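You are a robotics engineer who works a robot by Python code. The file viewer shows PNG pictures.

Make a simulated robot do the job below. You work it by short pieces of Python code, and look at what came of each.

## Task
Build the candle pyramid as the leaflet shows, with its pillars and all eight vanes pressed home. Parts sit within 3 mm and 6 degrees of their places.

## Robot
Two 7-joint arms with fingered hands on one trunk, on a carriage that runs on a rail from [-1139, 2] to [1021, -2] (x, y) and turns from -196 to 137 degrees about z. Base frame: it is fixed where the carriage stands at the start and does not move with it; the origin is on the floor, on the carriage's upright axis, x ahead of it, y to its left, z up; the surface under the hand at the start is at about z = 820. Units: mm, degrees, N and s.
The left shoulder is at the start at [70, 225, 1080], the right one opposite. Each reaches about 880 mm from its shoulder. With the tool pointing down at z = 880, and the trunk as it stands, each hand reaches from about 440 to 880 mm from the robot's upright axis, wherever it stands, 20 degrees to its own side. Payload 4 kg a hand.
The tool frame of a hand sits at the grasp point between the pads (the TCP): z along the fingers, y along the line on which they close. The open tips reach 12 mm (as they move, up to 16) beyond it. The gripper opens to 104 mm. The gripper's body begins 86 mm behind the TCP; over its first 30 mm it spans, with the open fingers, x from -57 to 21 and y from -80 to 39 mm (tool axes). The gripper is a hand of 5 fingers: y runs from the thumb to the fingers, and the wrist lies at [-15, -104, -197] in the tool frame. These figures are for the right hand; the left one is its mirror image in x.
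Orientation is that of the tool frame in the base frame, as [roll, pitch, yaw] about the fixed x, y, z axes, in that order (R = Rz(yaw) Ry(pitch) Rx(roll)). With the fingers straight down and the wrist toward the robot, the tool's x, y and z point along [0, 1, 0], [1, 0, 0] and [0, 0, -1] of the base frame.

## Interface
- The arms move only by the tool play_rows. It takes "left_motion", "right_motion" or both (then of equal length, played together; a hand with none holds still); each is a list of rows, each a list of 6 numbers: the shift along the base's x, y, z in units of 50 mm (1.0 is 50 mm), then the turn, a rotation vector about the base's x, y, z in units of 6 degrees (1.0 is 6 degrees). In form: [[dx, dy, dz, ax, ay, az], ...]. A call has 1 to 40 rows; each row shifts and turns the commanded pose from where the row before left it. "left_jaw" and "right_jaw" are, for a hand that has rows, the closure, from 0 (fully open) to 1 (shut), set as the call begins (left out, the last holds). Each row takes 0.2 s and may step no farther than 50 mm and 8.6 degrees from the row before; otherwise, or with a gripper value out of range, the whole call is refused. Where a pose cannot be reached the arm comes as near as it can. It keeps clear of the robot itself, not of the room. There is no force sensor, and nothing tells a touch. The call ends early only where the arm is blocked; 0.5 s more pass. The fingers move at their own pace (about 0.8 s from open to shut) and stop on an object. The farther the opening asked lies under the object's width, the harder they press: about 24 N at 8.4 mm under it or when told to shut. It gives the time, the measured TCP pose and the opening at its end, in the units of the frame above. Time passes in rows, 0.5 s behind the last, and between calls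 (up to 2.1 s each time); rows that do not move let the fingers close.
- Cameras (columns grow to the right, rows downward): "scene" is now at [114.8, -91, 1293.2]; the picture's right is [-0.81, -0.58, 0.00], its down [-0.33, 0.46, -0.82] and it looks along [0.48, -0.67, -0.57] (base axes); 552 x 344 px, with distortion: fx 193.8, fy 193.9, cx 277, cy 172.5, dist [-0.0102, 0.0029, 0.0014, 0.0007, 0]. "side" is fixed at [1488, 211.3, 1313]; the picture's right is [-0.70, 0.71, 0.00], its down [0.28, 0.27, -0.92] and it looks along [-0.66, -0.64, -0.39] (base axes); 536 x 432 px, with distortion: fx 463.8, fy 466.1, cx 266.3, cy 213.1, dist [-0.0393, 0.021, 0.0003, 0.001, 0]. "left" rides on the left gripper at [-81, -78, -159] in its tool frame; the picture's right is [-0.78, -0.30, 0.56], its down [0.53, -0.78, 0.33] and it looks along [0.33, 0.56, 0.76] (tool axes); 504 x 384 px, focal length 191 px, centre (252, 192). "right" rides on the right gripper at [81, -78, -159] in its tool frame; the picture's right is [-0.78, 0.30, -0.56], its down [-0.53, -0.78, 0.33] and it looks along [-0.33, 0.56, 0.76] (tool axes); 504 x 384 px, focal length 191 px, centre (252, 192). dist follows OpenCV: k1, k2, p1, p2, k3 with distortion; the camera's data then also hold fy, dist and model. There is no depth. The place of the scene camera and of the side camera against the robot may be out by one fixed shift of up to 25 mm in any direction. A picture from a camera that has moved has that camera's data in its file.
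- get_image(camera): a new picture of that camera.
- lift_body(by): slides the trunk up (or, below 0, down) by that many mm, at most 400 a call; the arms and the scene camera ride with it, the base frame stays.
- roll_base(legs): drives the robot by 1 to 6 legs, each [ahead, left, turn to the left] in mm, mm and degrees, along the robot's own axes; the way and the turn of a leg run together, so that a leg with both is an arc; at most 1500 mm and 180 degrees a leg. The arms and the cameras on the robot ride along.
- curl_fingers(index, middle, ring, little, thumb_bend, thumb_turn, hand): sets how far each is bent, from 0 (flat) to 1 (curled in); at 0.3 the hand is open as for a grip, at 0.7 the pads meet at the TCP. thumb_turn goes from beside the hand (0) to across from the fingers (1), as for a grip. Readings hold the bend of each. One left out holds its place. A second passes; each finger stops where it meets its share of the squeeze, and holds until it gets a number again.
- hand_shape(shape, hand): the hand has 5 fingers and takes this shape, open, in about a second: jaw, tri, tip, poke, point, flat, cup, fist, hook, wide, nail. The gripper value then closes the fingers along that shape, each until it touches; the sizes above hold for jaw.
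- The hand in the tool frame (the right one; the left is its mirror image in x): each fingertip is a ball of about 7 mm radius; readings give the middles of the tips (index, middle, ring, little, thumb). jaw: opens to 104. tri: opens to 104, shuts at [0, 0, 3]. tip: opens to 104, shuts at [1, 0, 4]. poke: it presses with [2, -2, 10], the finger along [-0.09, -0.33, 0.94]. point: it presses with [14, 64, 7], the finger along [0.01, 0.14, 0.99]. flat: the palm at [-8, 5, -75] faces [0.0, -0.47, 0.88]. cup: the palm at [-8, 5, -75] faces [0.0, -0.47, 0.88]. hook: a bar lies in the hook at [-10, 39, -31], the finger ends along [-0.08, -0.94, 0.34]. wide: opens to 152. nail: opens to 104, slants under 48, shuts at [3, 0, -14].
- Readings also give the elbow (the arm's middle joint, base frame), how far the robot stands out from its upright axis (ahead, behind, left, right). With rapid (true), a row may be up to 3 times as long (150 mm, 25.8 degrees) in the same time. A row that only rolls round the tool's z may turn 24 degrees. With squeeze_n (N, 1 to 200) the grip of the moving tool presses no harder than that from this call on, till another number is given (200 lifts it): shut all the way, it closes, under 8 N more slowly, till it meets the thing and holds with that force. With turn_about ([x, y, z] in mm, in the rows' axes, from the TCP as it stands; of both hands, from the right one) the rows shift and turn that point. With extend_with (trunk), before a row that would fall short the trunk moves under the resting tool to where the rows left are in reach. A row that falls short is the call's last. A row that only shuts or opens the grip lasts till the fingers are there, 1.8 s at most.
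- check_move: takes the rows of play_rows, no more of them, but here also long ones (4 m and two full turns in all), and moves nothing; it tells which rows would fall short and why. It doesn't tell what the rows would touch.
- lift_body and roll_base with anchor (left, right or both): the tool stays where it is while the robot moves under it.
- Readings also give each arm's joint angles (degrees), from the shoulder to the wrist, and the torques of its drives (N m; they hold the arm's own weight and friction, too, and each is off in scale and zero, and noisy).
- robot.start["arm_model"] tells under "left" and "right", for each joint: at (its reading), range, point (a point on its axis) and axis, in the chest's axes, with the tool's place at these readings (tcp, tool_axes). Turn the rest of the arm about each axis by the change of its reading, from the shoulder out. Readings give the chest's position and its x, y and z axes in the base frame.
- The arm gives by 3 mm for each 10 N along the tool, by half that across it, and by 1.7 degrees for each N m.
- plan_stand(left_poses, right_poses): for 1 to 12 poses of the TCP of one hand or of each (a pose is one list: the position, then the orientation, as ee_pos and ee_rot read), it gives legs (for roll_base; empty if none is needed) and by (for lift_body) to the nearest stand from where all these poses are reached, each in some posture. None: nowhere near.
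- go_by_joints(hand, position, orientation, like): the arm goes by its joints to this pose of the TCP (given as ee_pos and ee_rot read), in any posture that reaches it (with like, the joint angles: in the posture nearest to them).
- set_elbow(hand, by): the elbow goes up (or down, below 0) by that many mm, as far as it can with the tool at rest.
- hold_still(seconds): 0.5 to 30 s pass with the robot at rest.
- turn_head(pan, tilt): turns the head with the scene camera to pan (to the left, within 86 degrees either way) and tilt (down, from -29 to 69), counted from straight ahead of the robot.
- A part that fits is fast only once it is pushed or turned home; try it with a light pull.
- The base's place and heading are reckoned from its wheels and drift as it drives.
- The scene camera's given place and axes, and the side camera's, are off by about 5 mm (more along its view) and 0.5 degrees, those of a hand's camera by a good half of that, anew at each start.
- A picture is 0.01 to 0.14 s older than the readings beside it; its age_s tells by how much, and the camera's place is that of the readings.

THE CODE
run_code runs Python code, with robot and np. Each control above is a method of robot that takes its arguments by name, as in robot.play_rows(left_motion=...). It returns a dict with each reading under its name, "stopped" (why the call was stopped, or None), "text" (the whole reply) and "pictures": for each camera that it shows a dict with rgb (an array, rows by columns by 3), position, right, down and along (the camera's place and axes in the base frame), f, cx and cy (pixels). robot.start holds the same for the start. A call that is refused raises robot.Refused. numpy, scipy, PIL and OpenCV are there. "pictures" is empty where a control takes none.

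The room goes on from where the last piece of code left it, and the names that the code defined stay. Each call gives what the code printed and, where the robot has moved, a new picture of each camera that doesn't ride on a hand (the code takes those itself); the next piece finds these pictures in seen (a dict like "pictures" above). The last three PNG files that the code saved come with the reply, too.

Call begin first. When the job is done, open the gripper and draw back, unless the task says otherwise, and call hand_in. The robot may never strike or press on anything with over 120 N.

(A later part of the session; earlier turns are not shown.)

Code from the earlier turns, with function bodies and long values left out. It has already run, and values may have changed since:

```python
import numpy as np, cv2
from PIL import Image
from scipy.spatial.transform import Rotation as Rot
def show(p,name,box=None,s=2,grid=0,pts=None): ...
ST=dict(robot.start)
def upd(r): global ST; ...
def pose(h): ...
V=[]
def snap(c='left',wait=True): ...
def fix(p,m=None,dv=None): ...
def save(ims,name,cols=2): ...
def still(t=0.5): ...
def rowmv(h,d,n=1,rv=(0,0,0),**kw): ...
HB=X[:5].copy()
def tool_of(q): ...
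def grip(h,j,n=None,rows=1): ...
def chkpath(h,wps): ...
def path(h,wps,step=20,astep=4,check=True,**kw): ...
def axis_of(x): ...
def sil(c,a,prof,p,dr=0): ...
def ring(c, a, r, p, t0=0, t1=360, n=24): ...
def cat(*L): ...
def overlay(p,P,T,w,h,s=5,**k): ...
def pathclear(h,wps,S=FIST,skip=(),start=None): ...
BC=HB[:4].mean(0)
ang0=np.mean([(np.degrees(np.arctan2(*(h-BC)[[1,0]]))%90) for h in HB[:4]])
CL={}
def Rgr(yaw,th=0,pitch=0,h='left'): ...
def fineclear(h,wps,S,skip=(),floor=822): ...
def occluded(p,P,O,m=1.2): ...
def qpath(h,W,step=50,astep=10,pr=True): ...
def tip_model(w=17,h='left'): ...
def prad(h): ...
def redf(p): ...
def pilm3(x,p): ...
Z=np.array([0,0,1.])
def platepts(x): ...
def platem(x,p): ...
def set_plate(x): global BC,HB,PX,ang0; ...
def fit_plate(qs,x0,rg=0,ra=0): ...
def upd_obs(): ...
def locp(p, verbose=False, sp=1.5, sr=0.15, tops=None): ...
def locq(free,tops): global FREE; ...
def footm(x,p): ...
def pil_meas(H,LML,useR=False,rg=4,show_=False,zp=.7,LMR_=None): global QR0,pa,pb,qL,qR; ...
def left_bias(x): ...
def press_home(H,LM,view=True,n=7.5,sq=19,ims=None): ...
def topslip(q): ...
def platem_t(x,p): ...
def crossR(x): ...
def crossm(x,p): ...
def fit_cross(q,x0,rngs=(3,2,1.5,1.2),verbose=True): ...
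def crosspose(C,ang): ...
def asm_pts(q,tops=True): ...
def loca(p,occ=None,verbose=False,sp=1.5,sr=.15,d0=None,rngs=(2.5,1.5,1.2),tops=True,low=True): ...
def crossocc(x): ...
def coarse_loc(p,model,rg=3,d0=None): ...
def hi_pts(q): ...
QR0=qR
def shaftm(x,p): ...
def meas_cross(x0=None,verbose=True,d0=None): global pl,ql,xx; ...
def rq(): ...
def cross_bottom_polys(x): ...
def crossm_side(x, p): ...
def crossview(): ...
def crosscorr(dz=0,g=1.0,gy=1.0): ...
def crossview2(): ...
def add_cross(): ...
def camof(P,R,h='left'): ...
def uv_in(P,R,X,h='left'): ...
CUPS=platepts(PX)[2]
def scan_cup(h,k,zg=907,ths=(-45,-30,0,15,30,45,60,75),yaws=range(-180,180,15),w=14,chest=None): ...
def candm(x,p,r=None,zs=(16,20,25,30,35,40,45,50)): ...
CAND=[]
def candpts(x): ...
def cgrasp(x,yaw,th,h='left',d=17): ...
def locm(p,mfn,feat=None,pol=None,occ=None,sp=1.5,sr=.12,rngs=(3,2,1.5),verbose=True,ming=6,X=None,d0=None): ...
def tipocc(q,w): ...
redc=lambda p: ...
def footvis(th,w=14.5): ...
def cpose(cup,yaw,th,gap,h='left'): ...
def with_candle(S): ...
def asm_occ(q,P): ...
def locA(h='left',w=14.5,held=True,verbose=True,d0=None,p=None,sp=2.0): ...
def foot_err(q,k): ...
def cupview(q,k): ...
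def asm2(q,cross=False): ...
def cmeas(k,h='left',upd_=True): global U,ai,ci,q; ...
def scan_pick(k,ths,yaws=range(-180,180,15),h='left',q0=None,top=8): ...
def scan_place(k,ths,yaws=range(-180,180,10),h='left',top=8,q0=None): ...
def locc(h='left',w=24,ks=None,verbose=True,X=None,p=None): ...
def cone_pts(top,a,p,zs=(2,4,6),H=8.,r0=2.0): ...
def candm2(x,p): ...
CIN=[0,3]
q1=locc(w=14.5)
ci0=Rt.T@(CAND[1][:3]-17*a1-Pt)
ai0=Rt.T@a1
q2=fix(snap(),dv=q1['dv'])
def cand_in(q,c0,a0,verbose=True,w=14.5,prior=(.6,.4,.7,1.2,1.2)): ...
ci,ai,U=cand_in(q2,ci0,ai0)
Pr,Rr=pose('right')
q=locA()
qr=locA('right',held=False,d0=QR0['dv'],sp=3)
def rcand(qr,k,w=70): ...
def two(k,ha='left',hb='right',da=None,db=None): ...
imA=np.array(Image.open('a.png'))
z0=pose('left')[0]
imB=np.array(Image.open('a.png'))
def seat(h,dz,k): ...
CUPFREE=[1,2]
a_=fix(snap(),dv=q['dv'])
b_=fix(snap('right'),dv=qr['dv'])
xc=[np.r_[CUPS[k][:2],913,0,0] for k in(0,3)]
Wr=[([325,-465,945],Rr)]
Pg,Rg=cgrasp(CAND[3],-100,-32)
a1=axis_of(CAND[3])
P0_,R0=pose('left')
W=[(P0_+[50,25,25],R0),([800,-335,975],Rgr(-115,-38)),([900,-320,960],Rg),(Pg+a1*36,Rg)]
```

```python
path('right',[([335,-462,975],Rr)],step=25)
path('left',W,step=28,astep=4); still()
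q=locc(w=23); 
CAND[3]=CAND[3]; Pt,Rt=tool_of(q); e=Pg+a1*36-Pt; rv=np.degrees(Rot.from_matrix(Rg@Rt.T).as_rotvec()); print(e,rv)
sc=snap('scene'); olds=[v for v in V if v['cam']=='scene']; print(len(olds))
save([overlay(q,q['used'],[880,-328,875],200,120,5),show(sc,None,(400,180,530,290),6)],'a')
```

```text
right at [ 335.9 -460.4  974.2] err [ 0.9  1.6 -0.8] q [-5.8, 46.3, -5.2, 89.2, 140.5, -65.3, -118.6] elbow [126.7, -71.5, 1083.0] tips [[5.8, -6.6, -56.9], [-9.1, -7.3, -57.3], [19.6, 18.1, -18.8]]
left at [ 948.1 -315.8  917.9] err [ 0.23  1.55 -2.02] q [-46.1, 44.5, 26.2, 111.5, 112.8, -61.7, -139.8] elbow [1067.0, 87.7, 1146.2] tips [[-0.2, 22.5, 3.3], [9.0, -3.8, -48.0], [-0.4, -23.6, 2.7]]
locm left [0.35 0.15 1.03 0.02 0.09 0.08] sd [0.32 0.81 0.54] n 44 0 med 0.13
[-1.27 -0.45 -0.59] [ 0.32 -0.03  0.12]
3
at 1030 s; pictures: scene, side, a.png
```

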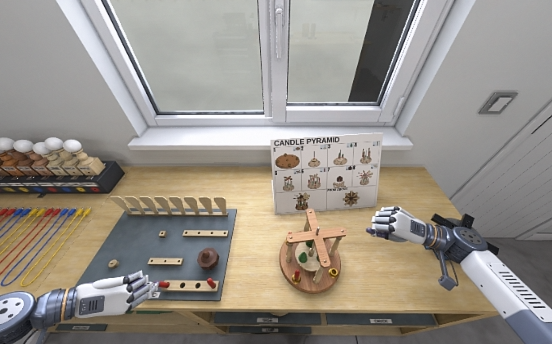

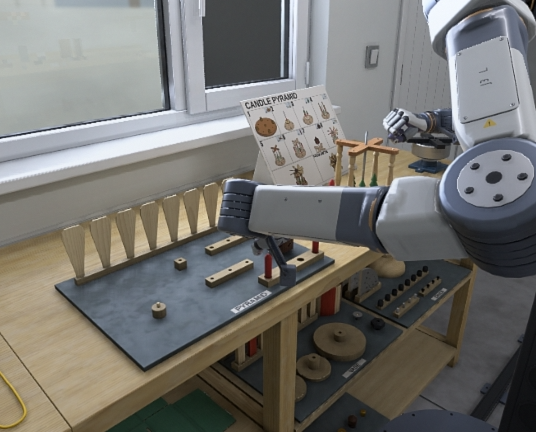

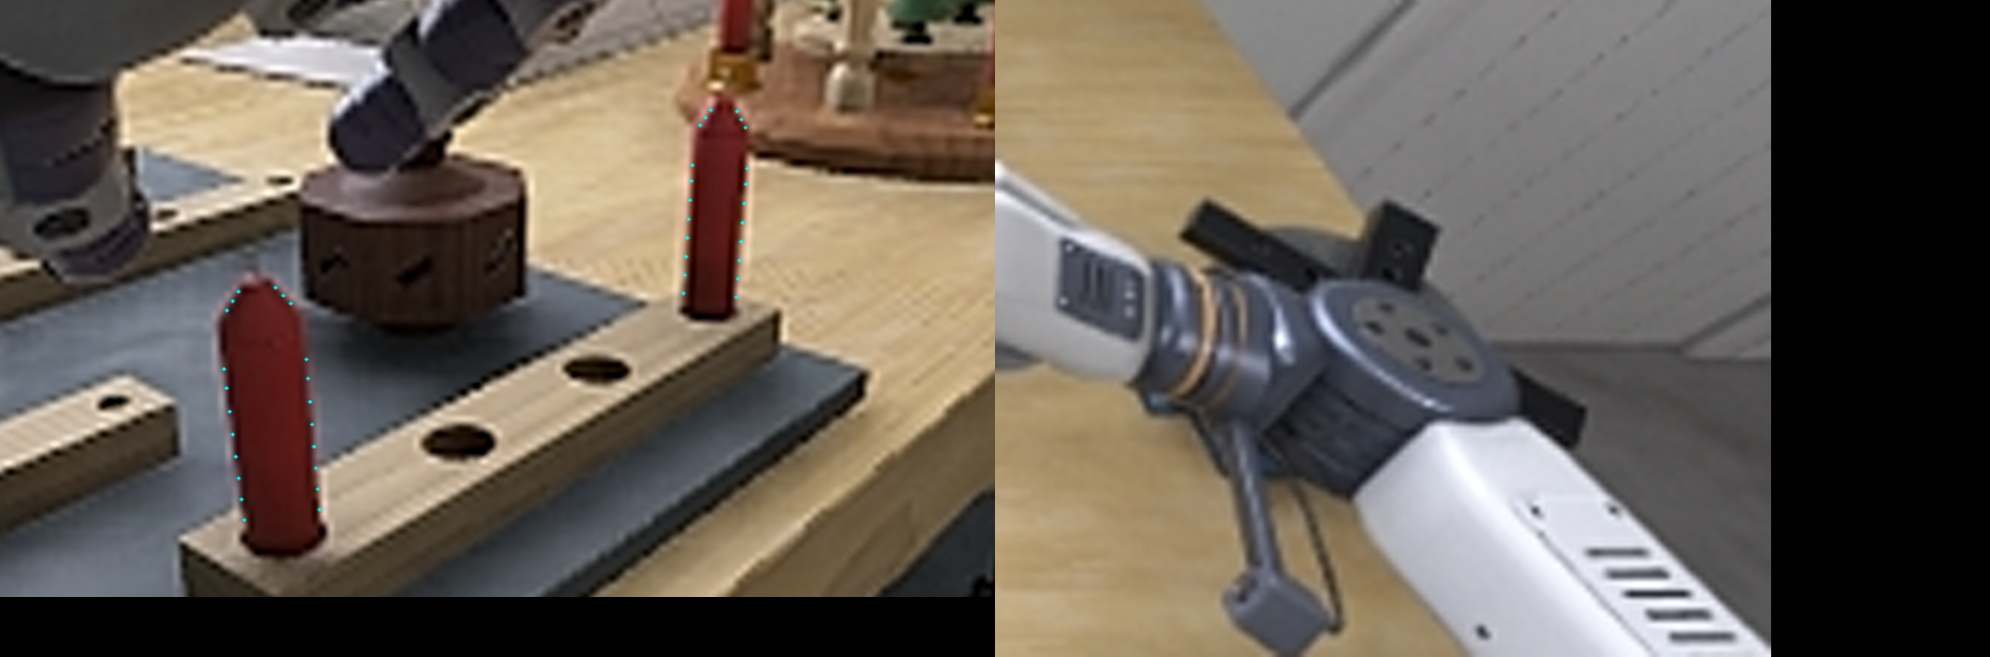

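```python
QHUB3=q
def pick_finish(h,k,Pg,Rg,a1,X=None):
    global q,q1,q2,ci,ai,ci0,ai0,CIN
    q=locc(h,w=23,X=X); Pt,Rt=tool_of(q); e=Pg-Pt; al=-(e@a1); rv=np.degrees(Rot.from_matrix(Rg@Rt.T).as_rotvec())
    rowmv(h,e+a1*al,n=2,rv=rv); rowmv(h,-a1*(al-7),n=5); still()
    for i in range(3):
        q=locc(h,w=23,X=X); Pt,Rt=tool_of(q); e=Pg-Pt; lat=np.linalg.norm(e-a1*(e@a1)); print('err',e,'along',e@a1,'lat',lat)
        if lat<0.8 and abs(e@a1)<1.3: break
        rowmv(h,e*(1 if i==0 else .8),n=3); still()
    assert lat<1.5
    grip(h,1.0,5,rows=3); still()
    CIN=[j for j in CIN if j!=k]; q1=fix(snap(h),dv=q['dv']); Pt,Rt=tool_of(q1); ci0=Rt.T@(CAND[k][:3]-17*a1-Pt); ai0=Rt.T@a1; print(ci0,ai0)
    rowmv(h,a1*12,n=3); rowmv(h,a1*8+[0,0,12],n=3); still(); print(ST[h+'_fingertips'],ST[h+'_finger_gap'])
    q2=fix(snap(h),dv=q1['dv']); ci,ai,U=cand_in(q2,ci0,ai0); print(ci,ai); Pt,Rt=tool_of(q2); CL.pop('c%d'%k,None)
    save([overlay(q2,U,Pt+Rt@(ci-18*ai),90,90,10),show(q2,None,s=2)],'a')
pick_finish('left',3,Pg,Rg,a1)
```

```text
locm left [0.33 0.11 1.03 0.02 0.08 0.08] sd [0.32 0.8  0.54] n 44 0 med 0.13
locm left [ 0.28 -0.62  0.75  0.03  0.02  0.06] sd [0.28 0.76 0.47] n 44 0 med 0.15
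err [-0.56  0.68 -5.84] along -5.683673872497714 lat 1.6132710356918813
locm left [ 1.57 -0.42  0.95  0.03  0.1   0.07] sd [0.29 0.78 0.49] n 43 0 med 0.19
err [-0.57 -0.77 -0.91] along -1.0918126628945444 lat 0.7410403606100142
gap 6.9 tips [[-0.6, 12.4, 5.3], [8.5, -2.5, -55.2], [25.2, -6.6, -62.8], [35.9, -6.9, -68.2], [0.0, -13.1, 2.6]]
[-0.01  0.28  4.71] [ 0.53  0.   -0.85]
[[-0.6, 12.4, 5.3], [9.0, -3.1, -55.5], [25.1, -6.1, -63.9], [36.7, -6.2, -68.4], [0.0, -13.1, 2.6]] 6.7
Traceback (most recent call last):
  File "code251", line 16, in <module>
    pick_finish('left',3,Pg,Rg,a1)
    ~~~~~~~~~~~^^^^^^^^^^^^^^^^^^^
  File "code251", line 14, in pick_finish
    q2=fix(snap(h),dv=q1['dv']); ci,ai,U=cand_in(q2,ci0,ai0); print(ci,ai); Pt,Rt=tool_of(q2); CL.pop('c%d'%k,None)
                      ~~^^^^^^
KeyError: 'dv'
at 1039 s; pictures: scene, side
```

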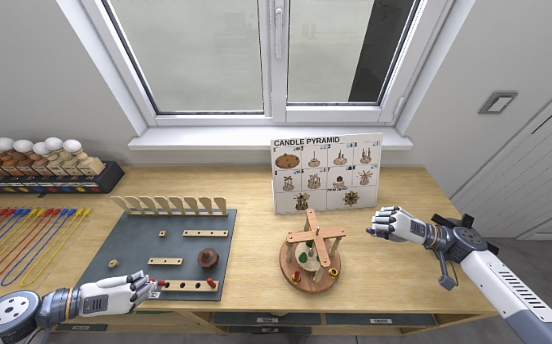

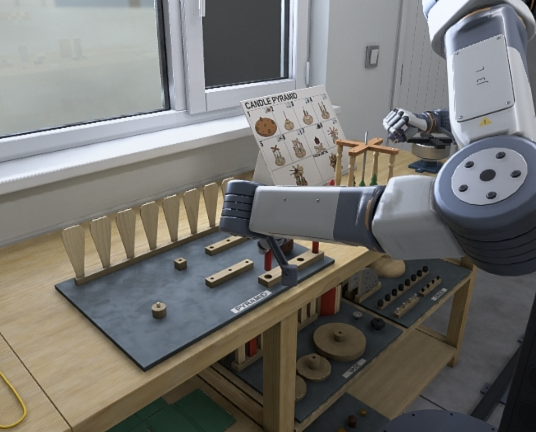

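```python
_fix0=fix
def fix(p,m=None,dv=None):
    q=_fix0(p,m,dv); q['dv']=np.zeros(6) if dv is None else np.array(dv); return q
q2=fix(snap(),dv=q['dv']); ci,ai,U=cand_in(q2,ci0,ai0); print(ci,ai); Pt,Rt=tool_of(q2); CL.pop('c3',None)
save([overlay(q2,U,Pt+Rt@(ci-18*ai),90,90,8)],'a',1)
Ph,Rh=cpose(CUPS[1],-60,-32,14); R1=cpose(CUPS[1],-110,-32,14)[1]; R2=cpose(CUPS[1],-85,-32,14)[1]
P0_,R0=pose('left')
W=[(P0_+[-5,-15,55],R0),([800,-345,985],R1),([640,-320,955],R1),([560,-298,950],cpose(CUPS[1],-100,-32,14)[1]),([470,-296,945],R2),([420,-320,940],cpose(CUPS[1],-68,-32,14)[1]),(Ph+[-8,14,5],Rh),(Ph,Rh)]
print(chkpath('left',W+[(Ph-[0,0,30],Rh)])[:400]); print(fineclear('left',W,with_candle(tip_model(14.5)),skip=('cups',)))
qpath('left',W,step=70,astep=15);
```

```text
fit [ 0.02  0.13  0.2  -0.92 -1.17] sd [0.29 0.25 0.5  0.45 0.29] ['30/34 med 0.22']
[0.01 0.42 4.91] [ 0.51  0.02 -0.86]
left hand would fall short: row 7 (row 7: the arm would meet the robot's body; short by 9.0 mm and 3.0 degrees; another posture of the arm reaches the last pose; with extend_with the robot looks for a place from which the rows are in reach)
left fingertips at the last pose, as now bent (base frame): [[416.0, -373.0, 894.0], [419.0, -345.0, 951.0], [427.0, -352.0, 966.0], [431.0, -358.0, 977.0], [4
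((19.7, 'cross', [42.0, 20.0, -49.0]), [504.0, -297.0, 947.0])
[ 939. -333.  971.] [ -48.   49.   31.  118.  114.  -59. -130.]
[ 893. -337.  976.] [ -46.   56.   24.  125.  107.  -53. -120.]
[ 846. -341.  980.] [ -38.   66.   12.  130.  100.  -47. -107.]
[ 800. -345.  985.] [-14.  71. -13. 133.  91. -46. -91.]
[ 747. -337.  975.] [ -4.  62. -25. 136.  75. -50. -78.]
[ 693. -328.  965.] [  1.  51. -34. 137.  61. -56. -70.]
[ 640. -320.  955.] [  3.  40. -41. 136.  48. -61. -64.]
[ 600. -309.  952.] [  2.  31. -46. 137.  34. -66. -56.]
[ 560. -298.  950.] [ -1.  22. -51. 135.  20. -69. -50.]
[ 515. -297.  948.] [ -4.  11. -56. 131.   4. -71. -45.]
[ 470. -296.  945.] [ -7.   2. -60. 124. -10. -72. -39.]
[ 445. -308.  942.] [ -8.  -6. -60. 117. -21. -71. -33.]
[ 420. -320.  940.] [-10. -13. -61. 110. -31. -70. -26.]
[ 417. -351.  934.] [ -9. -17. -58. 104. -37. -69. -20.]
[ 425. -365.  929.] [ -7. -17. -56. 103. -35. -68. -21.]
at 1039 s; pictures: scene, side, a.png
```

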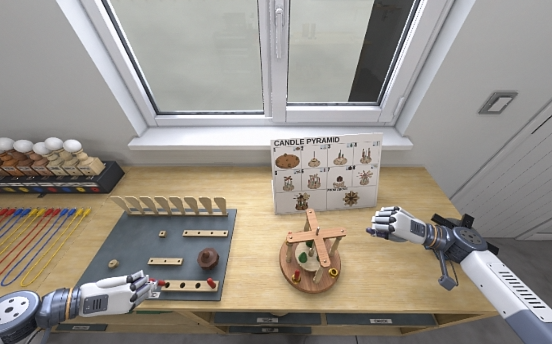

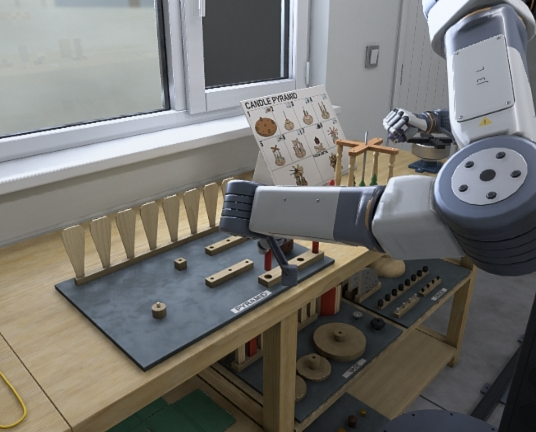

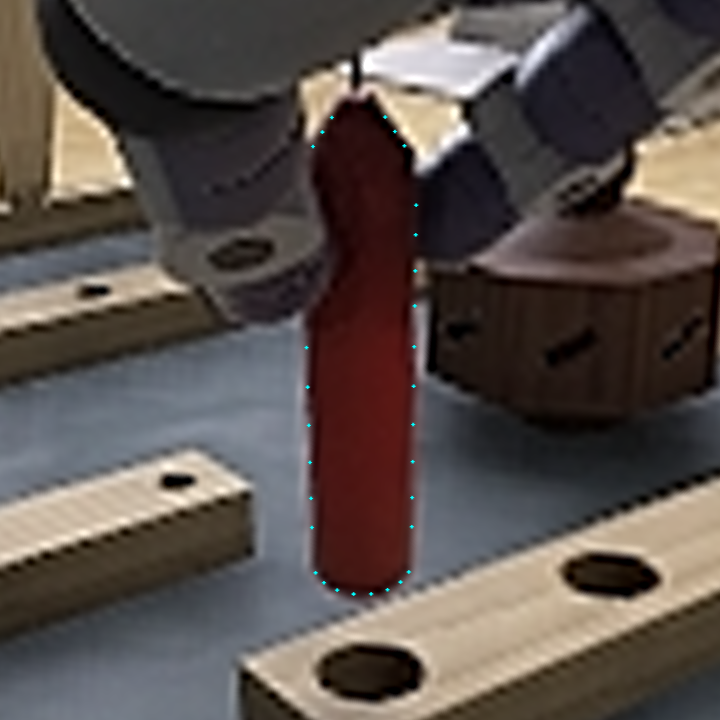

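```python
path('left',W[:3],step=25,astep=4)
r=upd(robot.set_elbow(hand='left',by=90)); print(r['left_joint angles'],r['left_elbow'],r['stopped'])
print(chkpath('left',W[3:]+[(Ph-[0,0,30],Rh)])[:300])
```

```text
left at [ 638.5 -320.4  956.3] err [-1.5 -0.4  1.3] q [1.5, 38.0, -38.5, 136.6, 48.6, -64.0, -65.8] elbow [1022.0, -91.0, 1044.5] tips [[-0.6, 12.4, 5.3], [9.0, -3.1, -55.5], [0.0, -13.1, 2.6]]
[29.7, 52.7, -71.1, 136.3, 44.1, -44.5, -44.3] [1083.2, -183.4, 1133.4] None
every row is in reach
left fingertips at the last pose, as now bent (base frame): [[417.0, -371.0, 895.0], [419.0, -345.0, 952.0], [426.0, -352.0, 967.0], [431.0, -358.0, 978.0], [438.0, -360.0, 897.0]]
at 1044 s; pictures: scene, side
```

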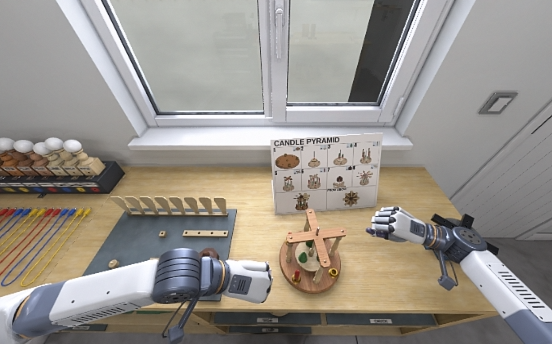

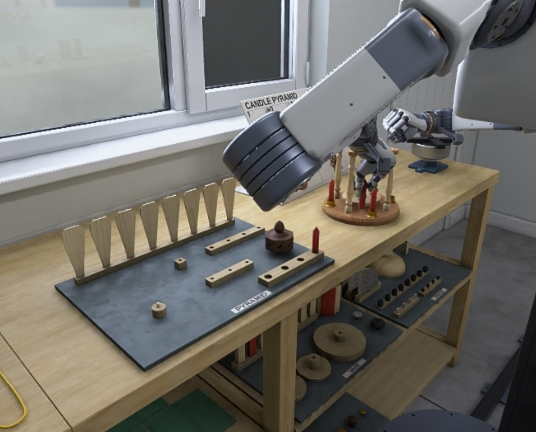

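```python
path('left',W[3:],step=16,astep=3); still()
def asm3(q):
    c,hs,cs=platepts(PX)
    O={k:np.array(CL[k])[::2] for k in CL if k in('P0','P1','P2','P3','trees','k0','k1','k2','k3','disc')}; O['cross']=crossocc(np.r_[BC[:2],999.5,0,0,ang0])
    F=[(ring(cs[k],Z,7.13,q,0,330,12),'') for k in CUPFREE]+[(ring(c-[0,0,1],Z,97.83,q,100,260,30),'')]
    F+=[(sil(cs[k],Z,[(-2,10.45),(-5,10.3)],q),'k%d'%k) for k in range(4)]
    F+=[(sil(HB[k],Z,[(z,prad(z)) for z in(6,10,45,57,66,75,85,95,107,119)],q),'P%d'%k) for k in range(4)]
    F+=[(sil(cs[k],Z,[(z,6.9) for z in(8,15,22,30,38,44)],q),'k%d'%k) for k in range(4) if k not in CUPFREE and False]
    L=[]
    for (P,Po,Pt),own in F:
        k=~occluded(q,P,np.concatenate([v for n,v in O.items() if n!=own]),0.5); L.append((P[k],Po[k],Pt[k]))
    return cat(*L)
def locA(h='left',w=14.5,held=True,verbose=True,d0=None,p=None,sp=2.0,extra=None):
    p=snap(h) if p is None else p; q0=fix(p,dv=d0); occ=tipocc(q0,w)
    if held: Pt,Rt=tool_of(q0); occ=np.r_[occ,[np.r_[Pt+Rt@(ci-ai*t),6.8] for t in range(-10,48,2)]]
    if extra is not None: occ=np.r_[occ,extra]
    return locm(p,asm3,None,None,occ,sp=sp,sr=.15,rngs=(3,2,1.5,1.2),verbose=verbose,ming=8,d0=d0)
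q=locA(); e,a=cmeas(1)
qr=locA('right',held=False,d0=QR0['dv'],sp=3,extra=tipocc(q,14.5))
save([cupview(q,1),rcand(qr,1,100),overlay(q,q['used'],np.r_[BC[:2],880]+[-20,20,0],220,220,3.8),overlay(qr,qr['used'],np.r_[BC[:2],890],240,240,3.5)],'a')
```

```text
left at [ 425.7 -365.8  927.7] err [ 0.48 -0.92 -0.99] q [22.5, -3.4, -78.4, 104.1, -17.0, -82.9, 10.0] elbow [784.5, -202.8, 1010.5] tips [[-1.2, 11.7, 3.5], [7.8, -3.4, -56.1], [0.1, -12.7, 3.1]]
locm left [-1.04  0.25  0.43  0.02  0.13  0.21] sd [0.22 0.31 0.51] n 73 0 med 0.13
locm left [-1.03  0.23  0.17 -0.02  0.14  0.22] sd [0.22 0.31 0.5 ] n 72 0 med 0.11
in hand [0.57 0.35 4.9 ] [ 0.52  0.04 -0.85] foot [-26.9   -1.84  50.18] [[-1.2, 11.7, 3.5], [-0.3, -13.3, 3.2]]
foot rel cup [ 2.17 -1.06 14.39] lean [-0.62 -0.6 ]
locm right [-1.27  0.54  1.33  0.14  0.23 -0.06] sd [0.3  0.36 0.51] n 90 0 med 0.41
at 1050 s; pictures: scene, side, a.png
```

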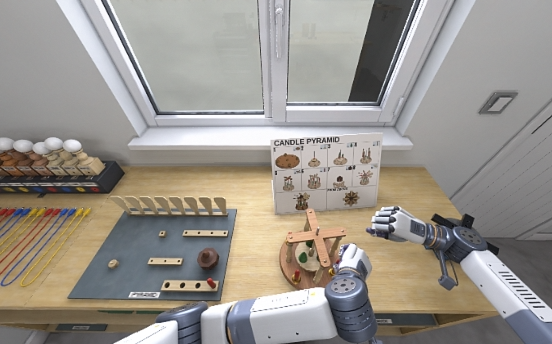

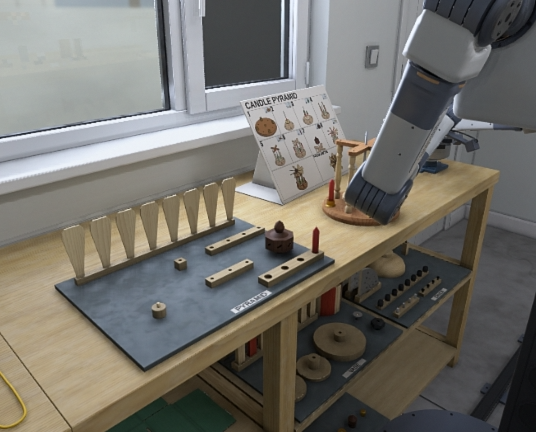

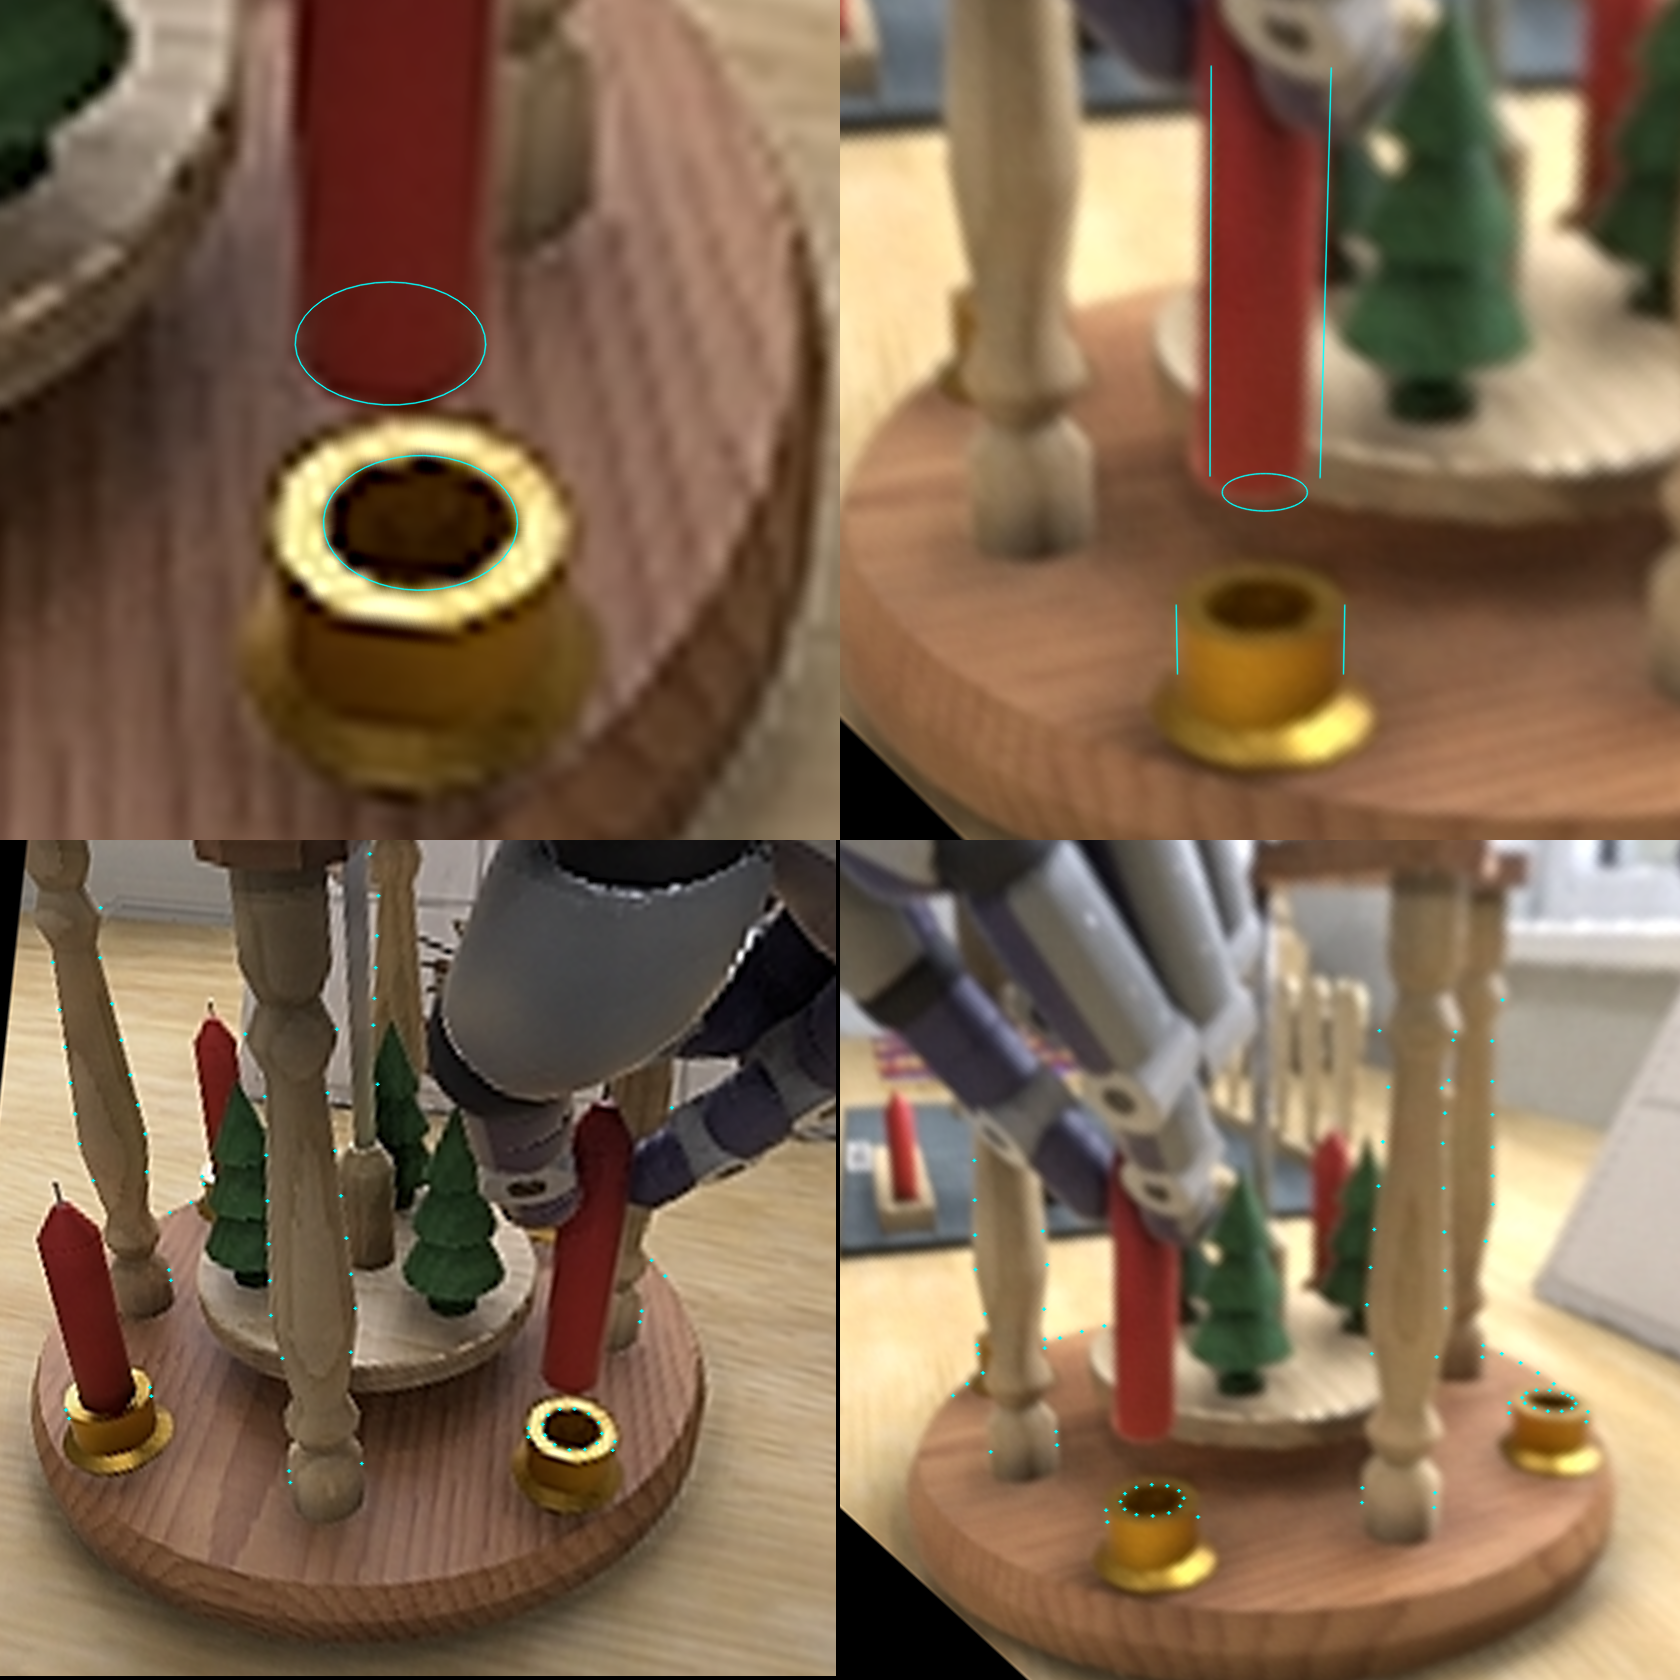

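```python
rowmv('left',[-2.0,-0.9,-12],n=4); still(); a_,b_=two(1); print(a_['position']-CUPS[1],b_['position']-CUPS[1])
```

```text
[ -9.71 171.09 154.11] [-219.71   52.24  125.81]
at 1052 s; pictures: scene, side, a.png
```

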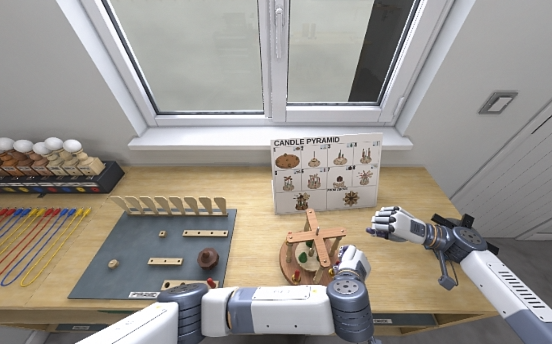

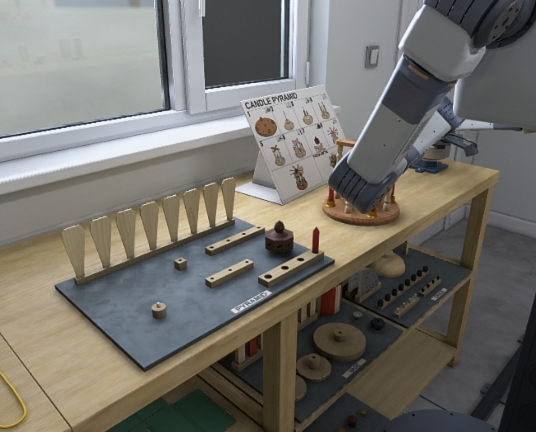

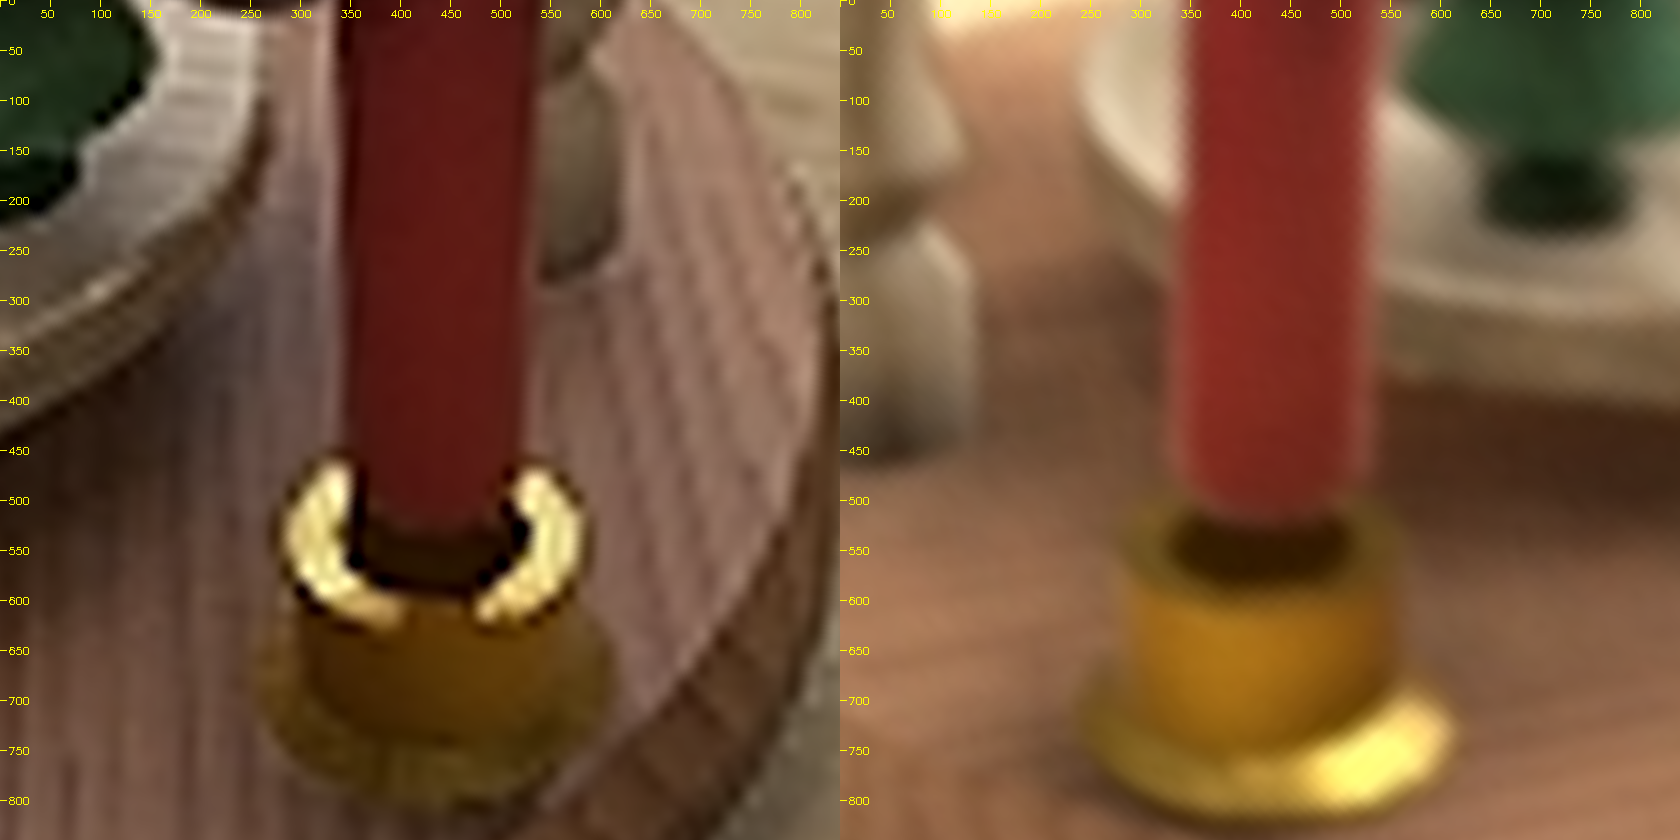

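```python
rowmv('left',[0.1,0.55,-2.5],n=2); still(); a_,b_=two(1); imA=np.array(Image.open('a.png'))
seat('left',(6,),1)
a_,b_=two(1); imB=np.array(Image.open('a.png'))
save([imA[300:],imB[300:]],'a',1)
```

```text
moved [ 0.3  0.1 -7.3] z 908.3 slide up 0.15911222502298344 [[-1.2, 11.7, 3.5], [-0.3, -13.3, 3.2]]
at 1055 s; pictures: scene, side, a.png
```

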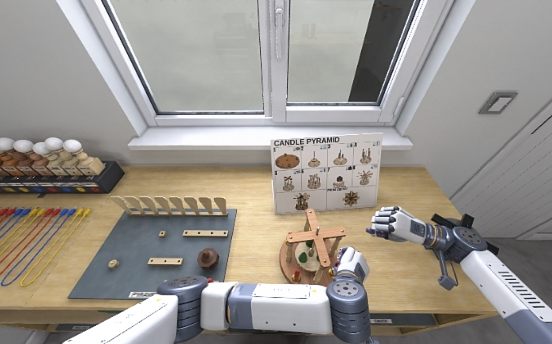

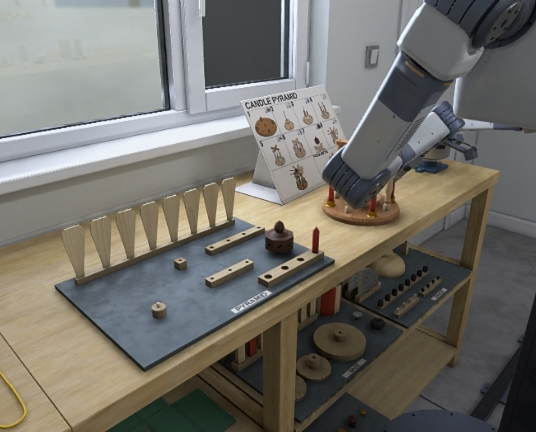

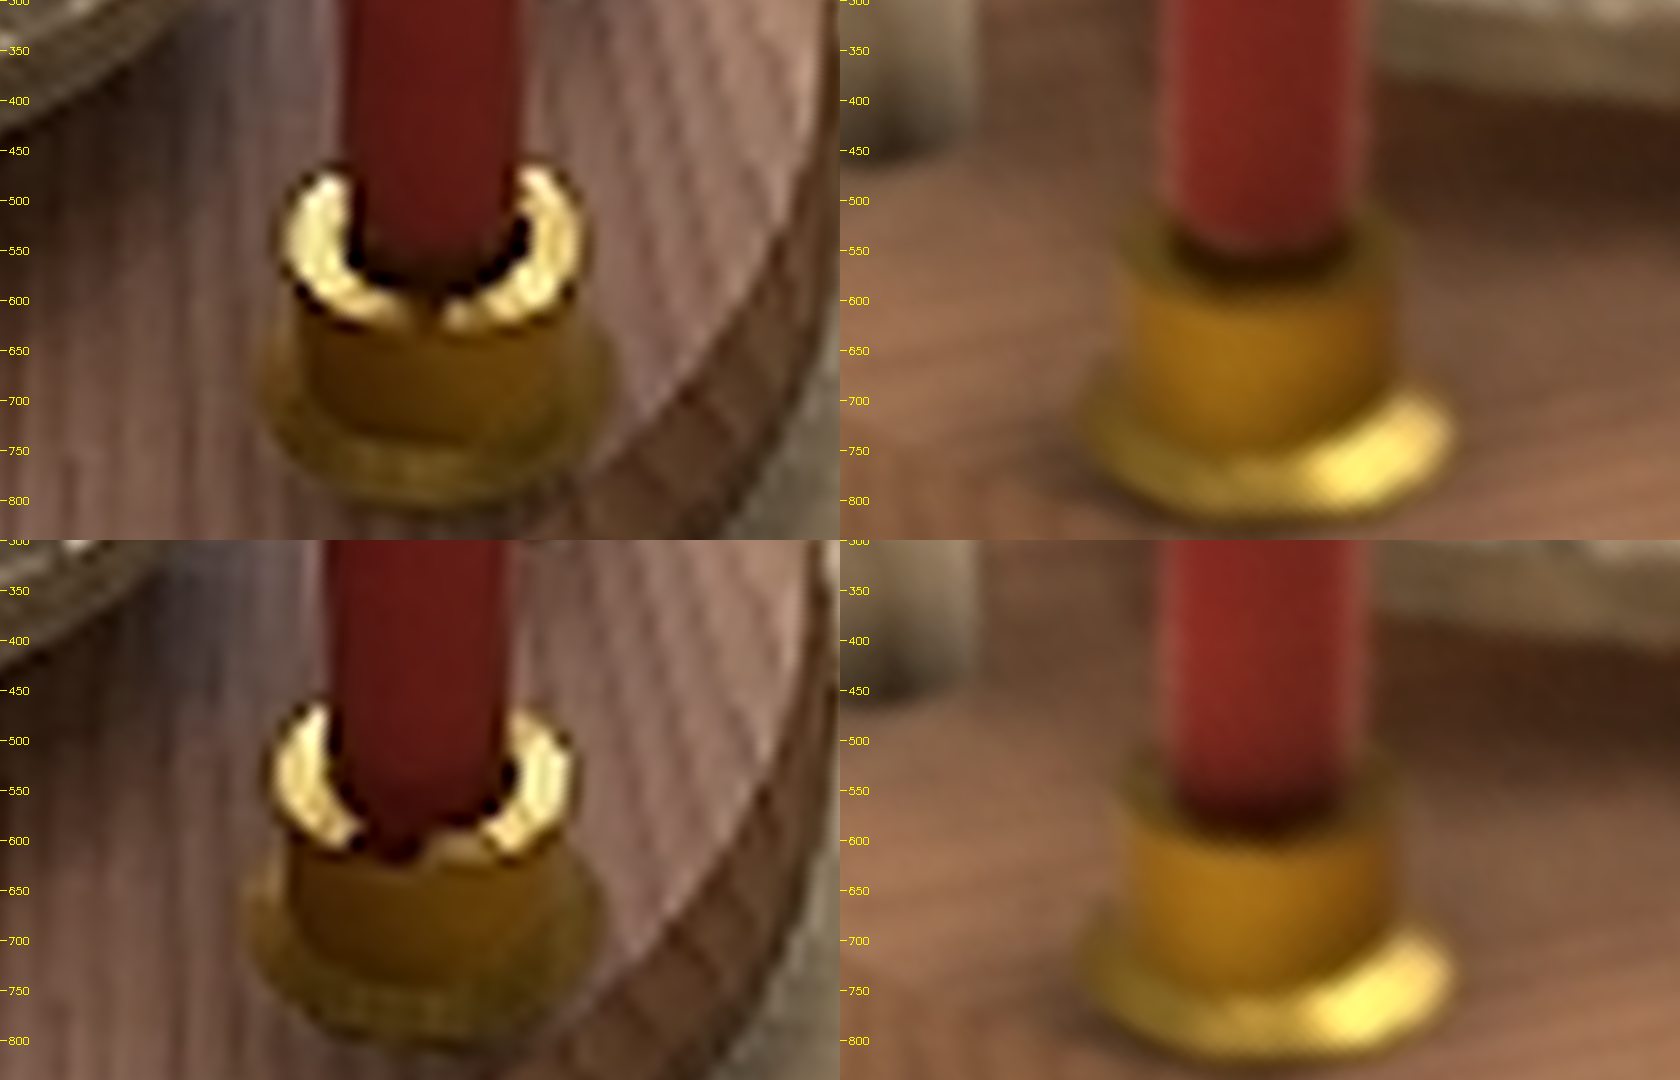

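```python
seat('left',(6.5,3,1.5),1)
grip('left',0.70,200,rows=2); still()
rowmv('left',[-3,10,38],n=5); still()
CUPFREE=[2]; CL['k1']=candpts(np.r_[CUPS[1][:2],913,0,0])
a_=locA(w=22,held=False,d0=q['dv']); b_=fix(snap('right'),dv=qr['dv'])
xc=[np.r_[CUPS[k][:2],913,0,0] for k in(0,1,3)]
save([overlay(a_,np.concatenate([np.r_[candm2(x,a_)[0],[x[:3]]] for x in xc]),np.r_[BC[:2],885]+[0,50,0],200,150,4.9),overlay(b_,candm2(xc[1],b_)[0],CUPS[1]+[0,0,25],140,140,5.4)],'a')
Wb=[(w[0]+[0,0,8],w[1]) for w in W[2:6]][::-1]
print(fineclear('left',Wb,tip_model(22),skip=('k1',)),chkpath('left',Wb)[:60])
```

```text
moved [-0.2 -0.3 -6.2] z 902.1 slide up 0.8291154729644614 [[-1.2, 11.7, 3.5], [-0.3, -13.3, 3.2]]
moved [ 1.1  0.4 -2.3] z 899.8 slide up -0.46823497165378164 [[-1.2, 11.7, 3.5], [-0.3, -13.3, 3.2]]
moved [ 0.1  0.6 -1.1] z 898.7 slide up -0.2414379751649828 [[-1.2, 11.7, 3.5], [-0.3, -13.3, 3.2]]
gap 30.0 tips [[-0.1, 23.5, 4.8], [8.3, -4.0, -48.6], [24.9, -7.2, -56.0], [36.5, -8.9, -62.7], [0.3, -23.2, 2.8]]
locm left [-0.82 -0.25  0.16  0.05  0.01  0.06] sd [0.25 0.37 0.72] n 82 0 med 0.18
Traceback (most recent call last):
  File "code257", line 9, in <module>
    print(fineclear('left',Wb,tip_model(22),skip=('k1',)),chkpath('left',Wb)[:60])
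          ~~~~~~~~~^^^^^^^^^^^^^^^^^^^^^^^^^^^^^^^^^^^^^^
  File "code84", line 3, in fineclear
    f=mkclear(skip); P0,R0=pose(h); out=[(f(S,P,R,floor),P.round().tolist()) for P,R in interp(P0,R0,wps,step=6,astep=3)]
                                                                                        ~~~~~~^^^^^^^^^^^^^^^^^^^^^^^^^^
  File "code64", line 5, in interp
    P=np.array(P,float); rv=Rot.from_matrix(R@R0.T).as_rotvec(); n=int(max(1,np.ceil(np.linalg.norm(P-P0)/step),np.ceil(np.degrees(np.linalg.norm(rv))/astep)))
                                                                                                    ~^~~
ValueError: operands could not be broadcast together with shapes (6,) (3,)
at 1063 s; pictures: scene, side, a.png
```

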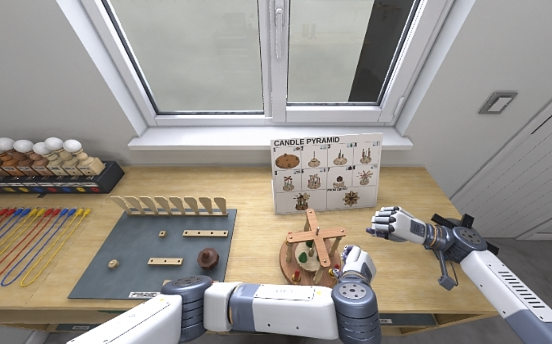

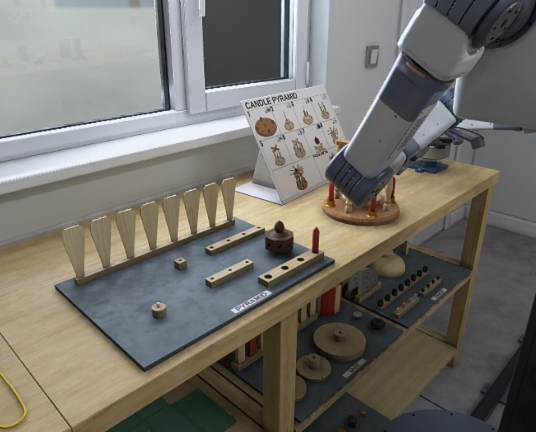

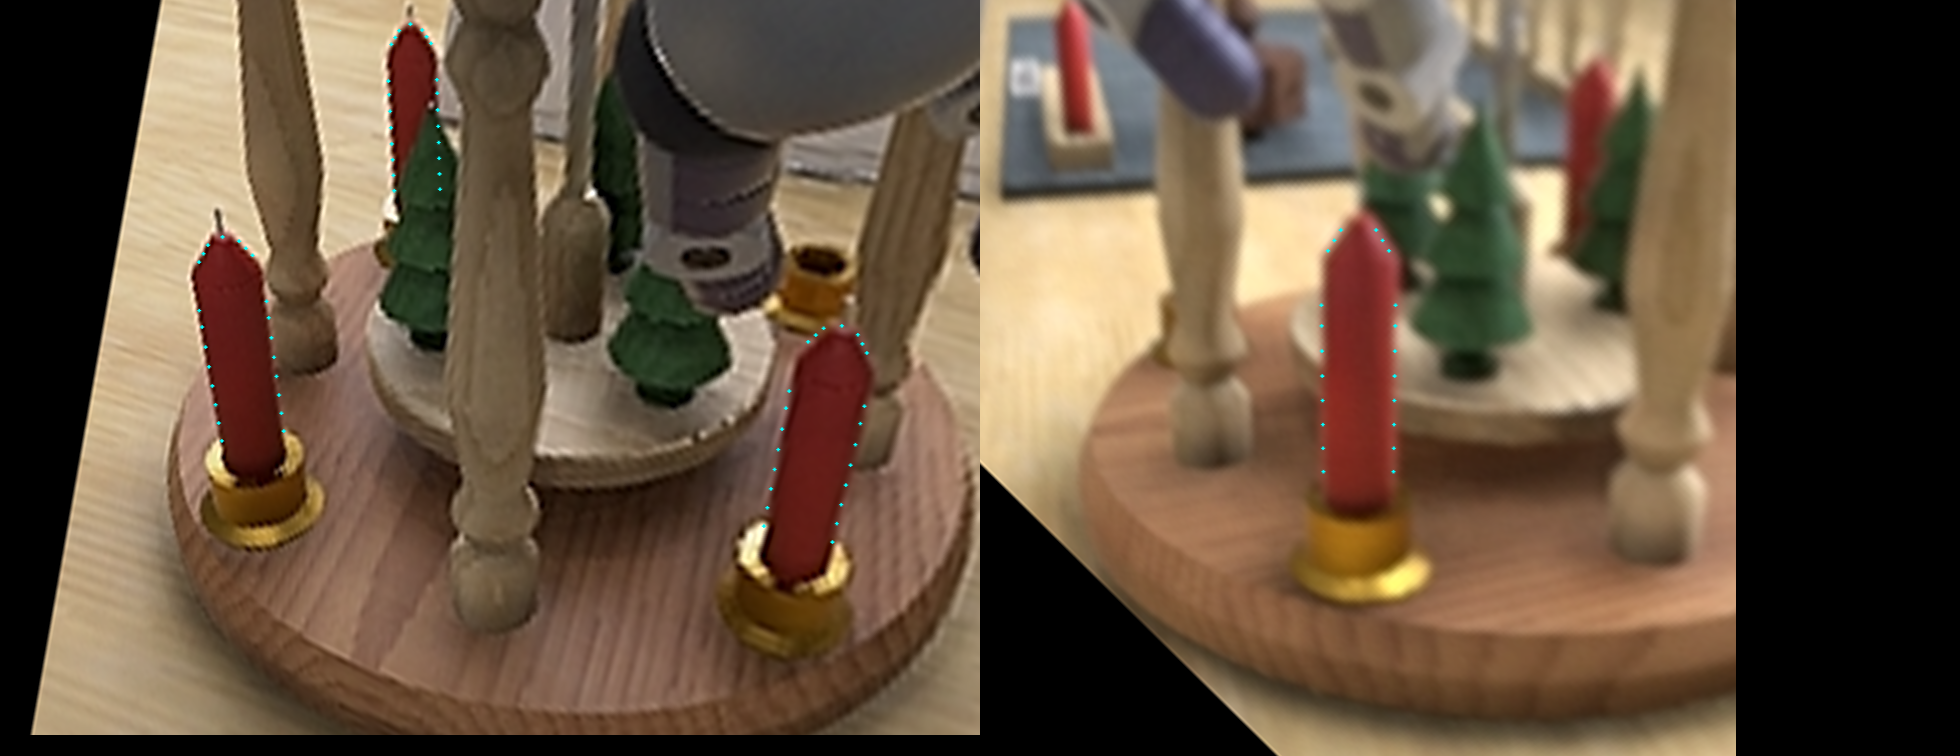

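```python
Wb=[(np.array(w[0])+[0,0,8],w[1]) for w in W[2:6]][::-1]
c=fineclear('left',Wb,tip_model(22),skip=('k1',)); print(c); assert c[0][0]>10
path('left',Wb,step=22,astep=4)
W2=[([800,-345,995],Rgr(-100,-25)),([960,-400,985],Rgr(-70,0))]
c=fineclear('left',W2,tip_model(22)); print(c); assert c[0][0]>15
path('left',W2,step=30,astep=5)
print('place'); scan_place(2,(10,15,20,-30,-25),h='right',q0=[40,51,-61,91,101,-48,-18])
print('pick'); scan_pick(0,(12,-28),h='right',q0=[40,20,-61,91,60,-48,-18],top=10)
```

```text
((24.1, 'cross', [39.0, -1.0, -49.0]), [455.0, -303.0, 952.0])
left at [ 639.2 -320.2  961.3] err [-0.8 -0.2 -1.7] q [58.2, 53.8, -100.9, 136.9, 34.3, -34.0, -22.9] elbow [1085.0, -251.8, 1202.5] tips [[0.4, 22.6, 4.6], [7.5, -4.3, -46.7], [0.3, -23.2, 2.8]]
((70.9, 'c0', [-0.0, -23.0, 2.0]), [754.0, -338.0, 985.0])
left at [ 959.7 -400.4  987.2] err [-0.3 -0.4  2.2] q [77.7, 87.8, -101.6, 109.2, 118.3, -46.8, -68.1] elbow [1163.5, -99.4, 1307.5] tips [[0.4, 22.6, 4.6], [7.5, -4.3, -46.7], [0.3, -23.2, 2.8]]
place
   20 50 (20.6, 'cross') 48 [ 42.  52. -65.  96.  90. -47. -16.] [ 116. -232. 1158.] vis 1.0
   20 60 (20.7, 'cross') 53 [ 44.  48. -64.  91.  96. -55. -29.] [ 129. -246. 1152.] vis 1.0
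   20 70 (14.8, 'cross') 53 [ 46.  45. -64.  86. 100. -62. -40.] [ 143. -261. 1149.] vis 1.0
   15 60 (16.2, 'cross') 49 [ 44.  50. -65.  95.  90. -51. -26.] [ 123. -242. 1157.] vis 0.7
   15 70 (11.2, 'cross') 53 [ 45.  47. -64.  91.  95. -59. -38.] [ 136. -254. 1152.] vis 1.0
   20 40 (14.1, 'cross') 43 [ 42.  54. -67. 101.  81. -40.   0.] [ 106. -222. 1165.] vis 0.6
   20 80 (9.5, 'cross') 45 [ 48.  42. -64.  81. 102. -70. -49.] [ 159. -278. 1148.] vis 1.0
   15 80 (7.5, 'cross') 49 [ 47.  44. -64.  86.  99. -66. -48.] [ 150. -269. 1150.] vis 1.0
pick
   12 30 (21.8, 'hub') 21 [ 13.  -2. -66. 102.  -4. -72.  44.] [ 401. -158.  990.] [ 792. -241. 1057.]
   12 45 (23.7, 'hub') 25 [ 21.   2. -69. 101.  12. -68.  33.] [ 379. -201. 1003.] [ 769. -244. 1057.]
   12 60 (23.9, 'hub') 27 [ 28.   4. -71.  98.  28. -63.  20.] [ 369. -239. 1021.] [ 748. -253. 1057.]
   12 75 (19.9, 'hub') 27 [ 35.   4. -74.  93.  45. -60.   4.] [ 368. -273. 1043.] [ 729. -267. 1056.]
   12 90 (16.8, 'hub') 25 [ 39.   2. -75.  87.  59. -62. -15.] [ 380. -293. 1058.] [ 715. -285. 1056.]
   12 105 (20.7, 'hub') 22 [ 45.  -1. -78.  79.  73. -65. -33.] [ 399. -315. 1081.] [ 706. -306. 1056.]
   -28 -180 (21.0, 'hub') 20 [  50.   -3.  -82.   72.   94.  -75. -124.] [ 408. -332. 1101.] [ 644. -407.  985.]
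   -28 75 (30.0, 'crack') 22 [ 24.  -1. -84. 101.  -8. -71.   7.] [ 396. -214. 1010.] [ 756. -168.  986.]
   -28 90 (29.9, 'crack') 27 [ 29.   4. -84. 103.   4. -62.  -6.] [ 369. -238. 1021.] [ 716. -183.  986.]
   -28 105 (29.9, 'crack') 30 [ 34.   7. -84. 103.  20. -54. -22.] [ 350. -262. 1036.] [ 680. -208.  985.]
at 1070 s; pictures: scene, side
```

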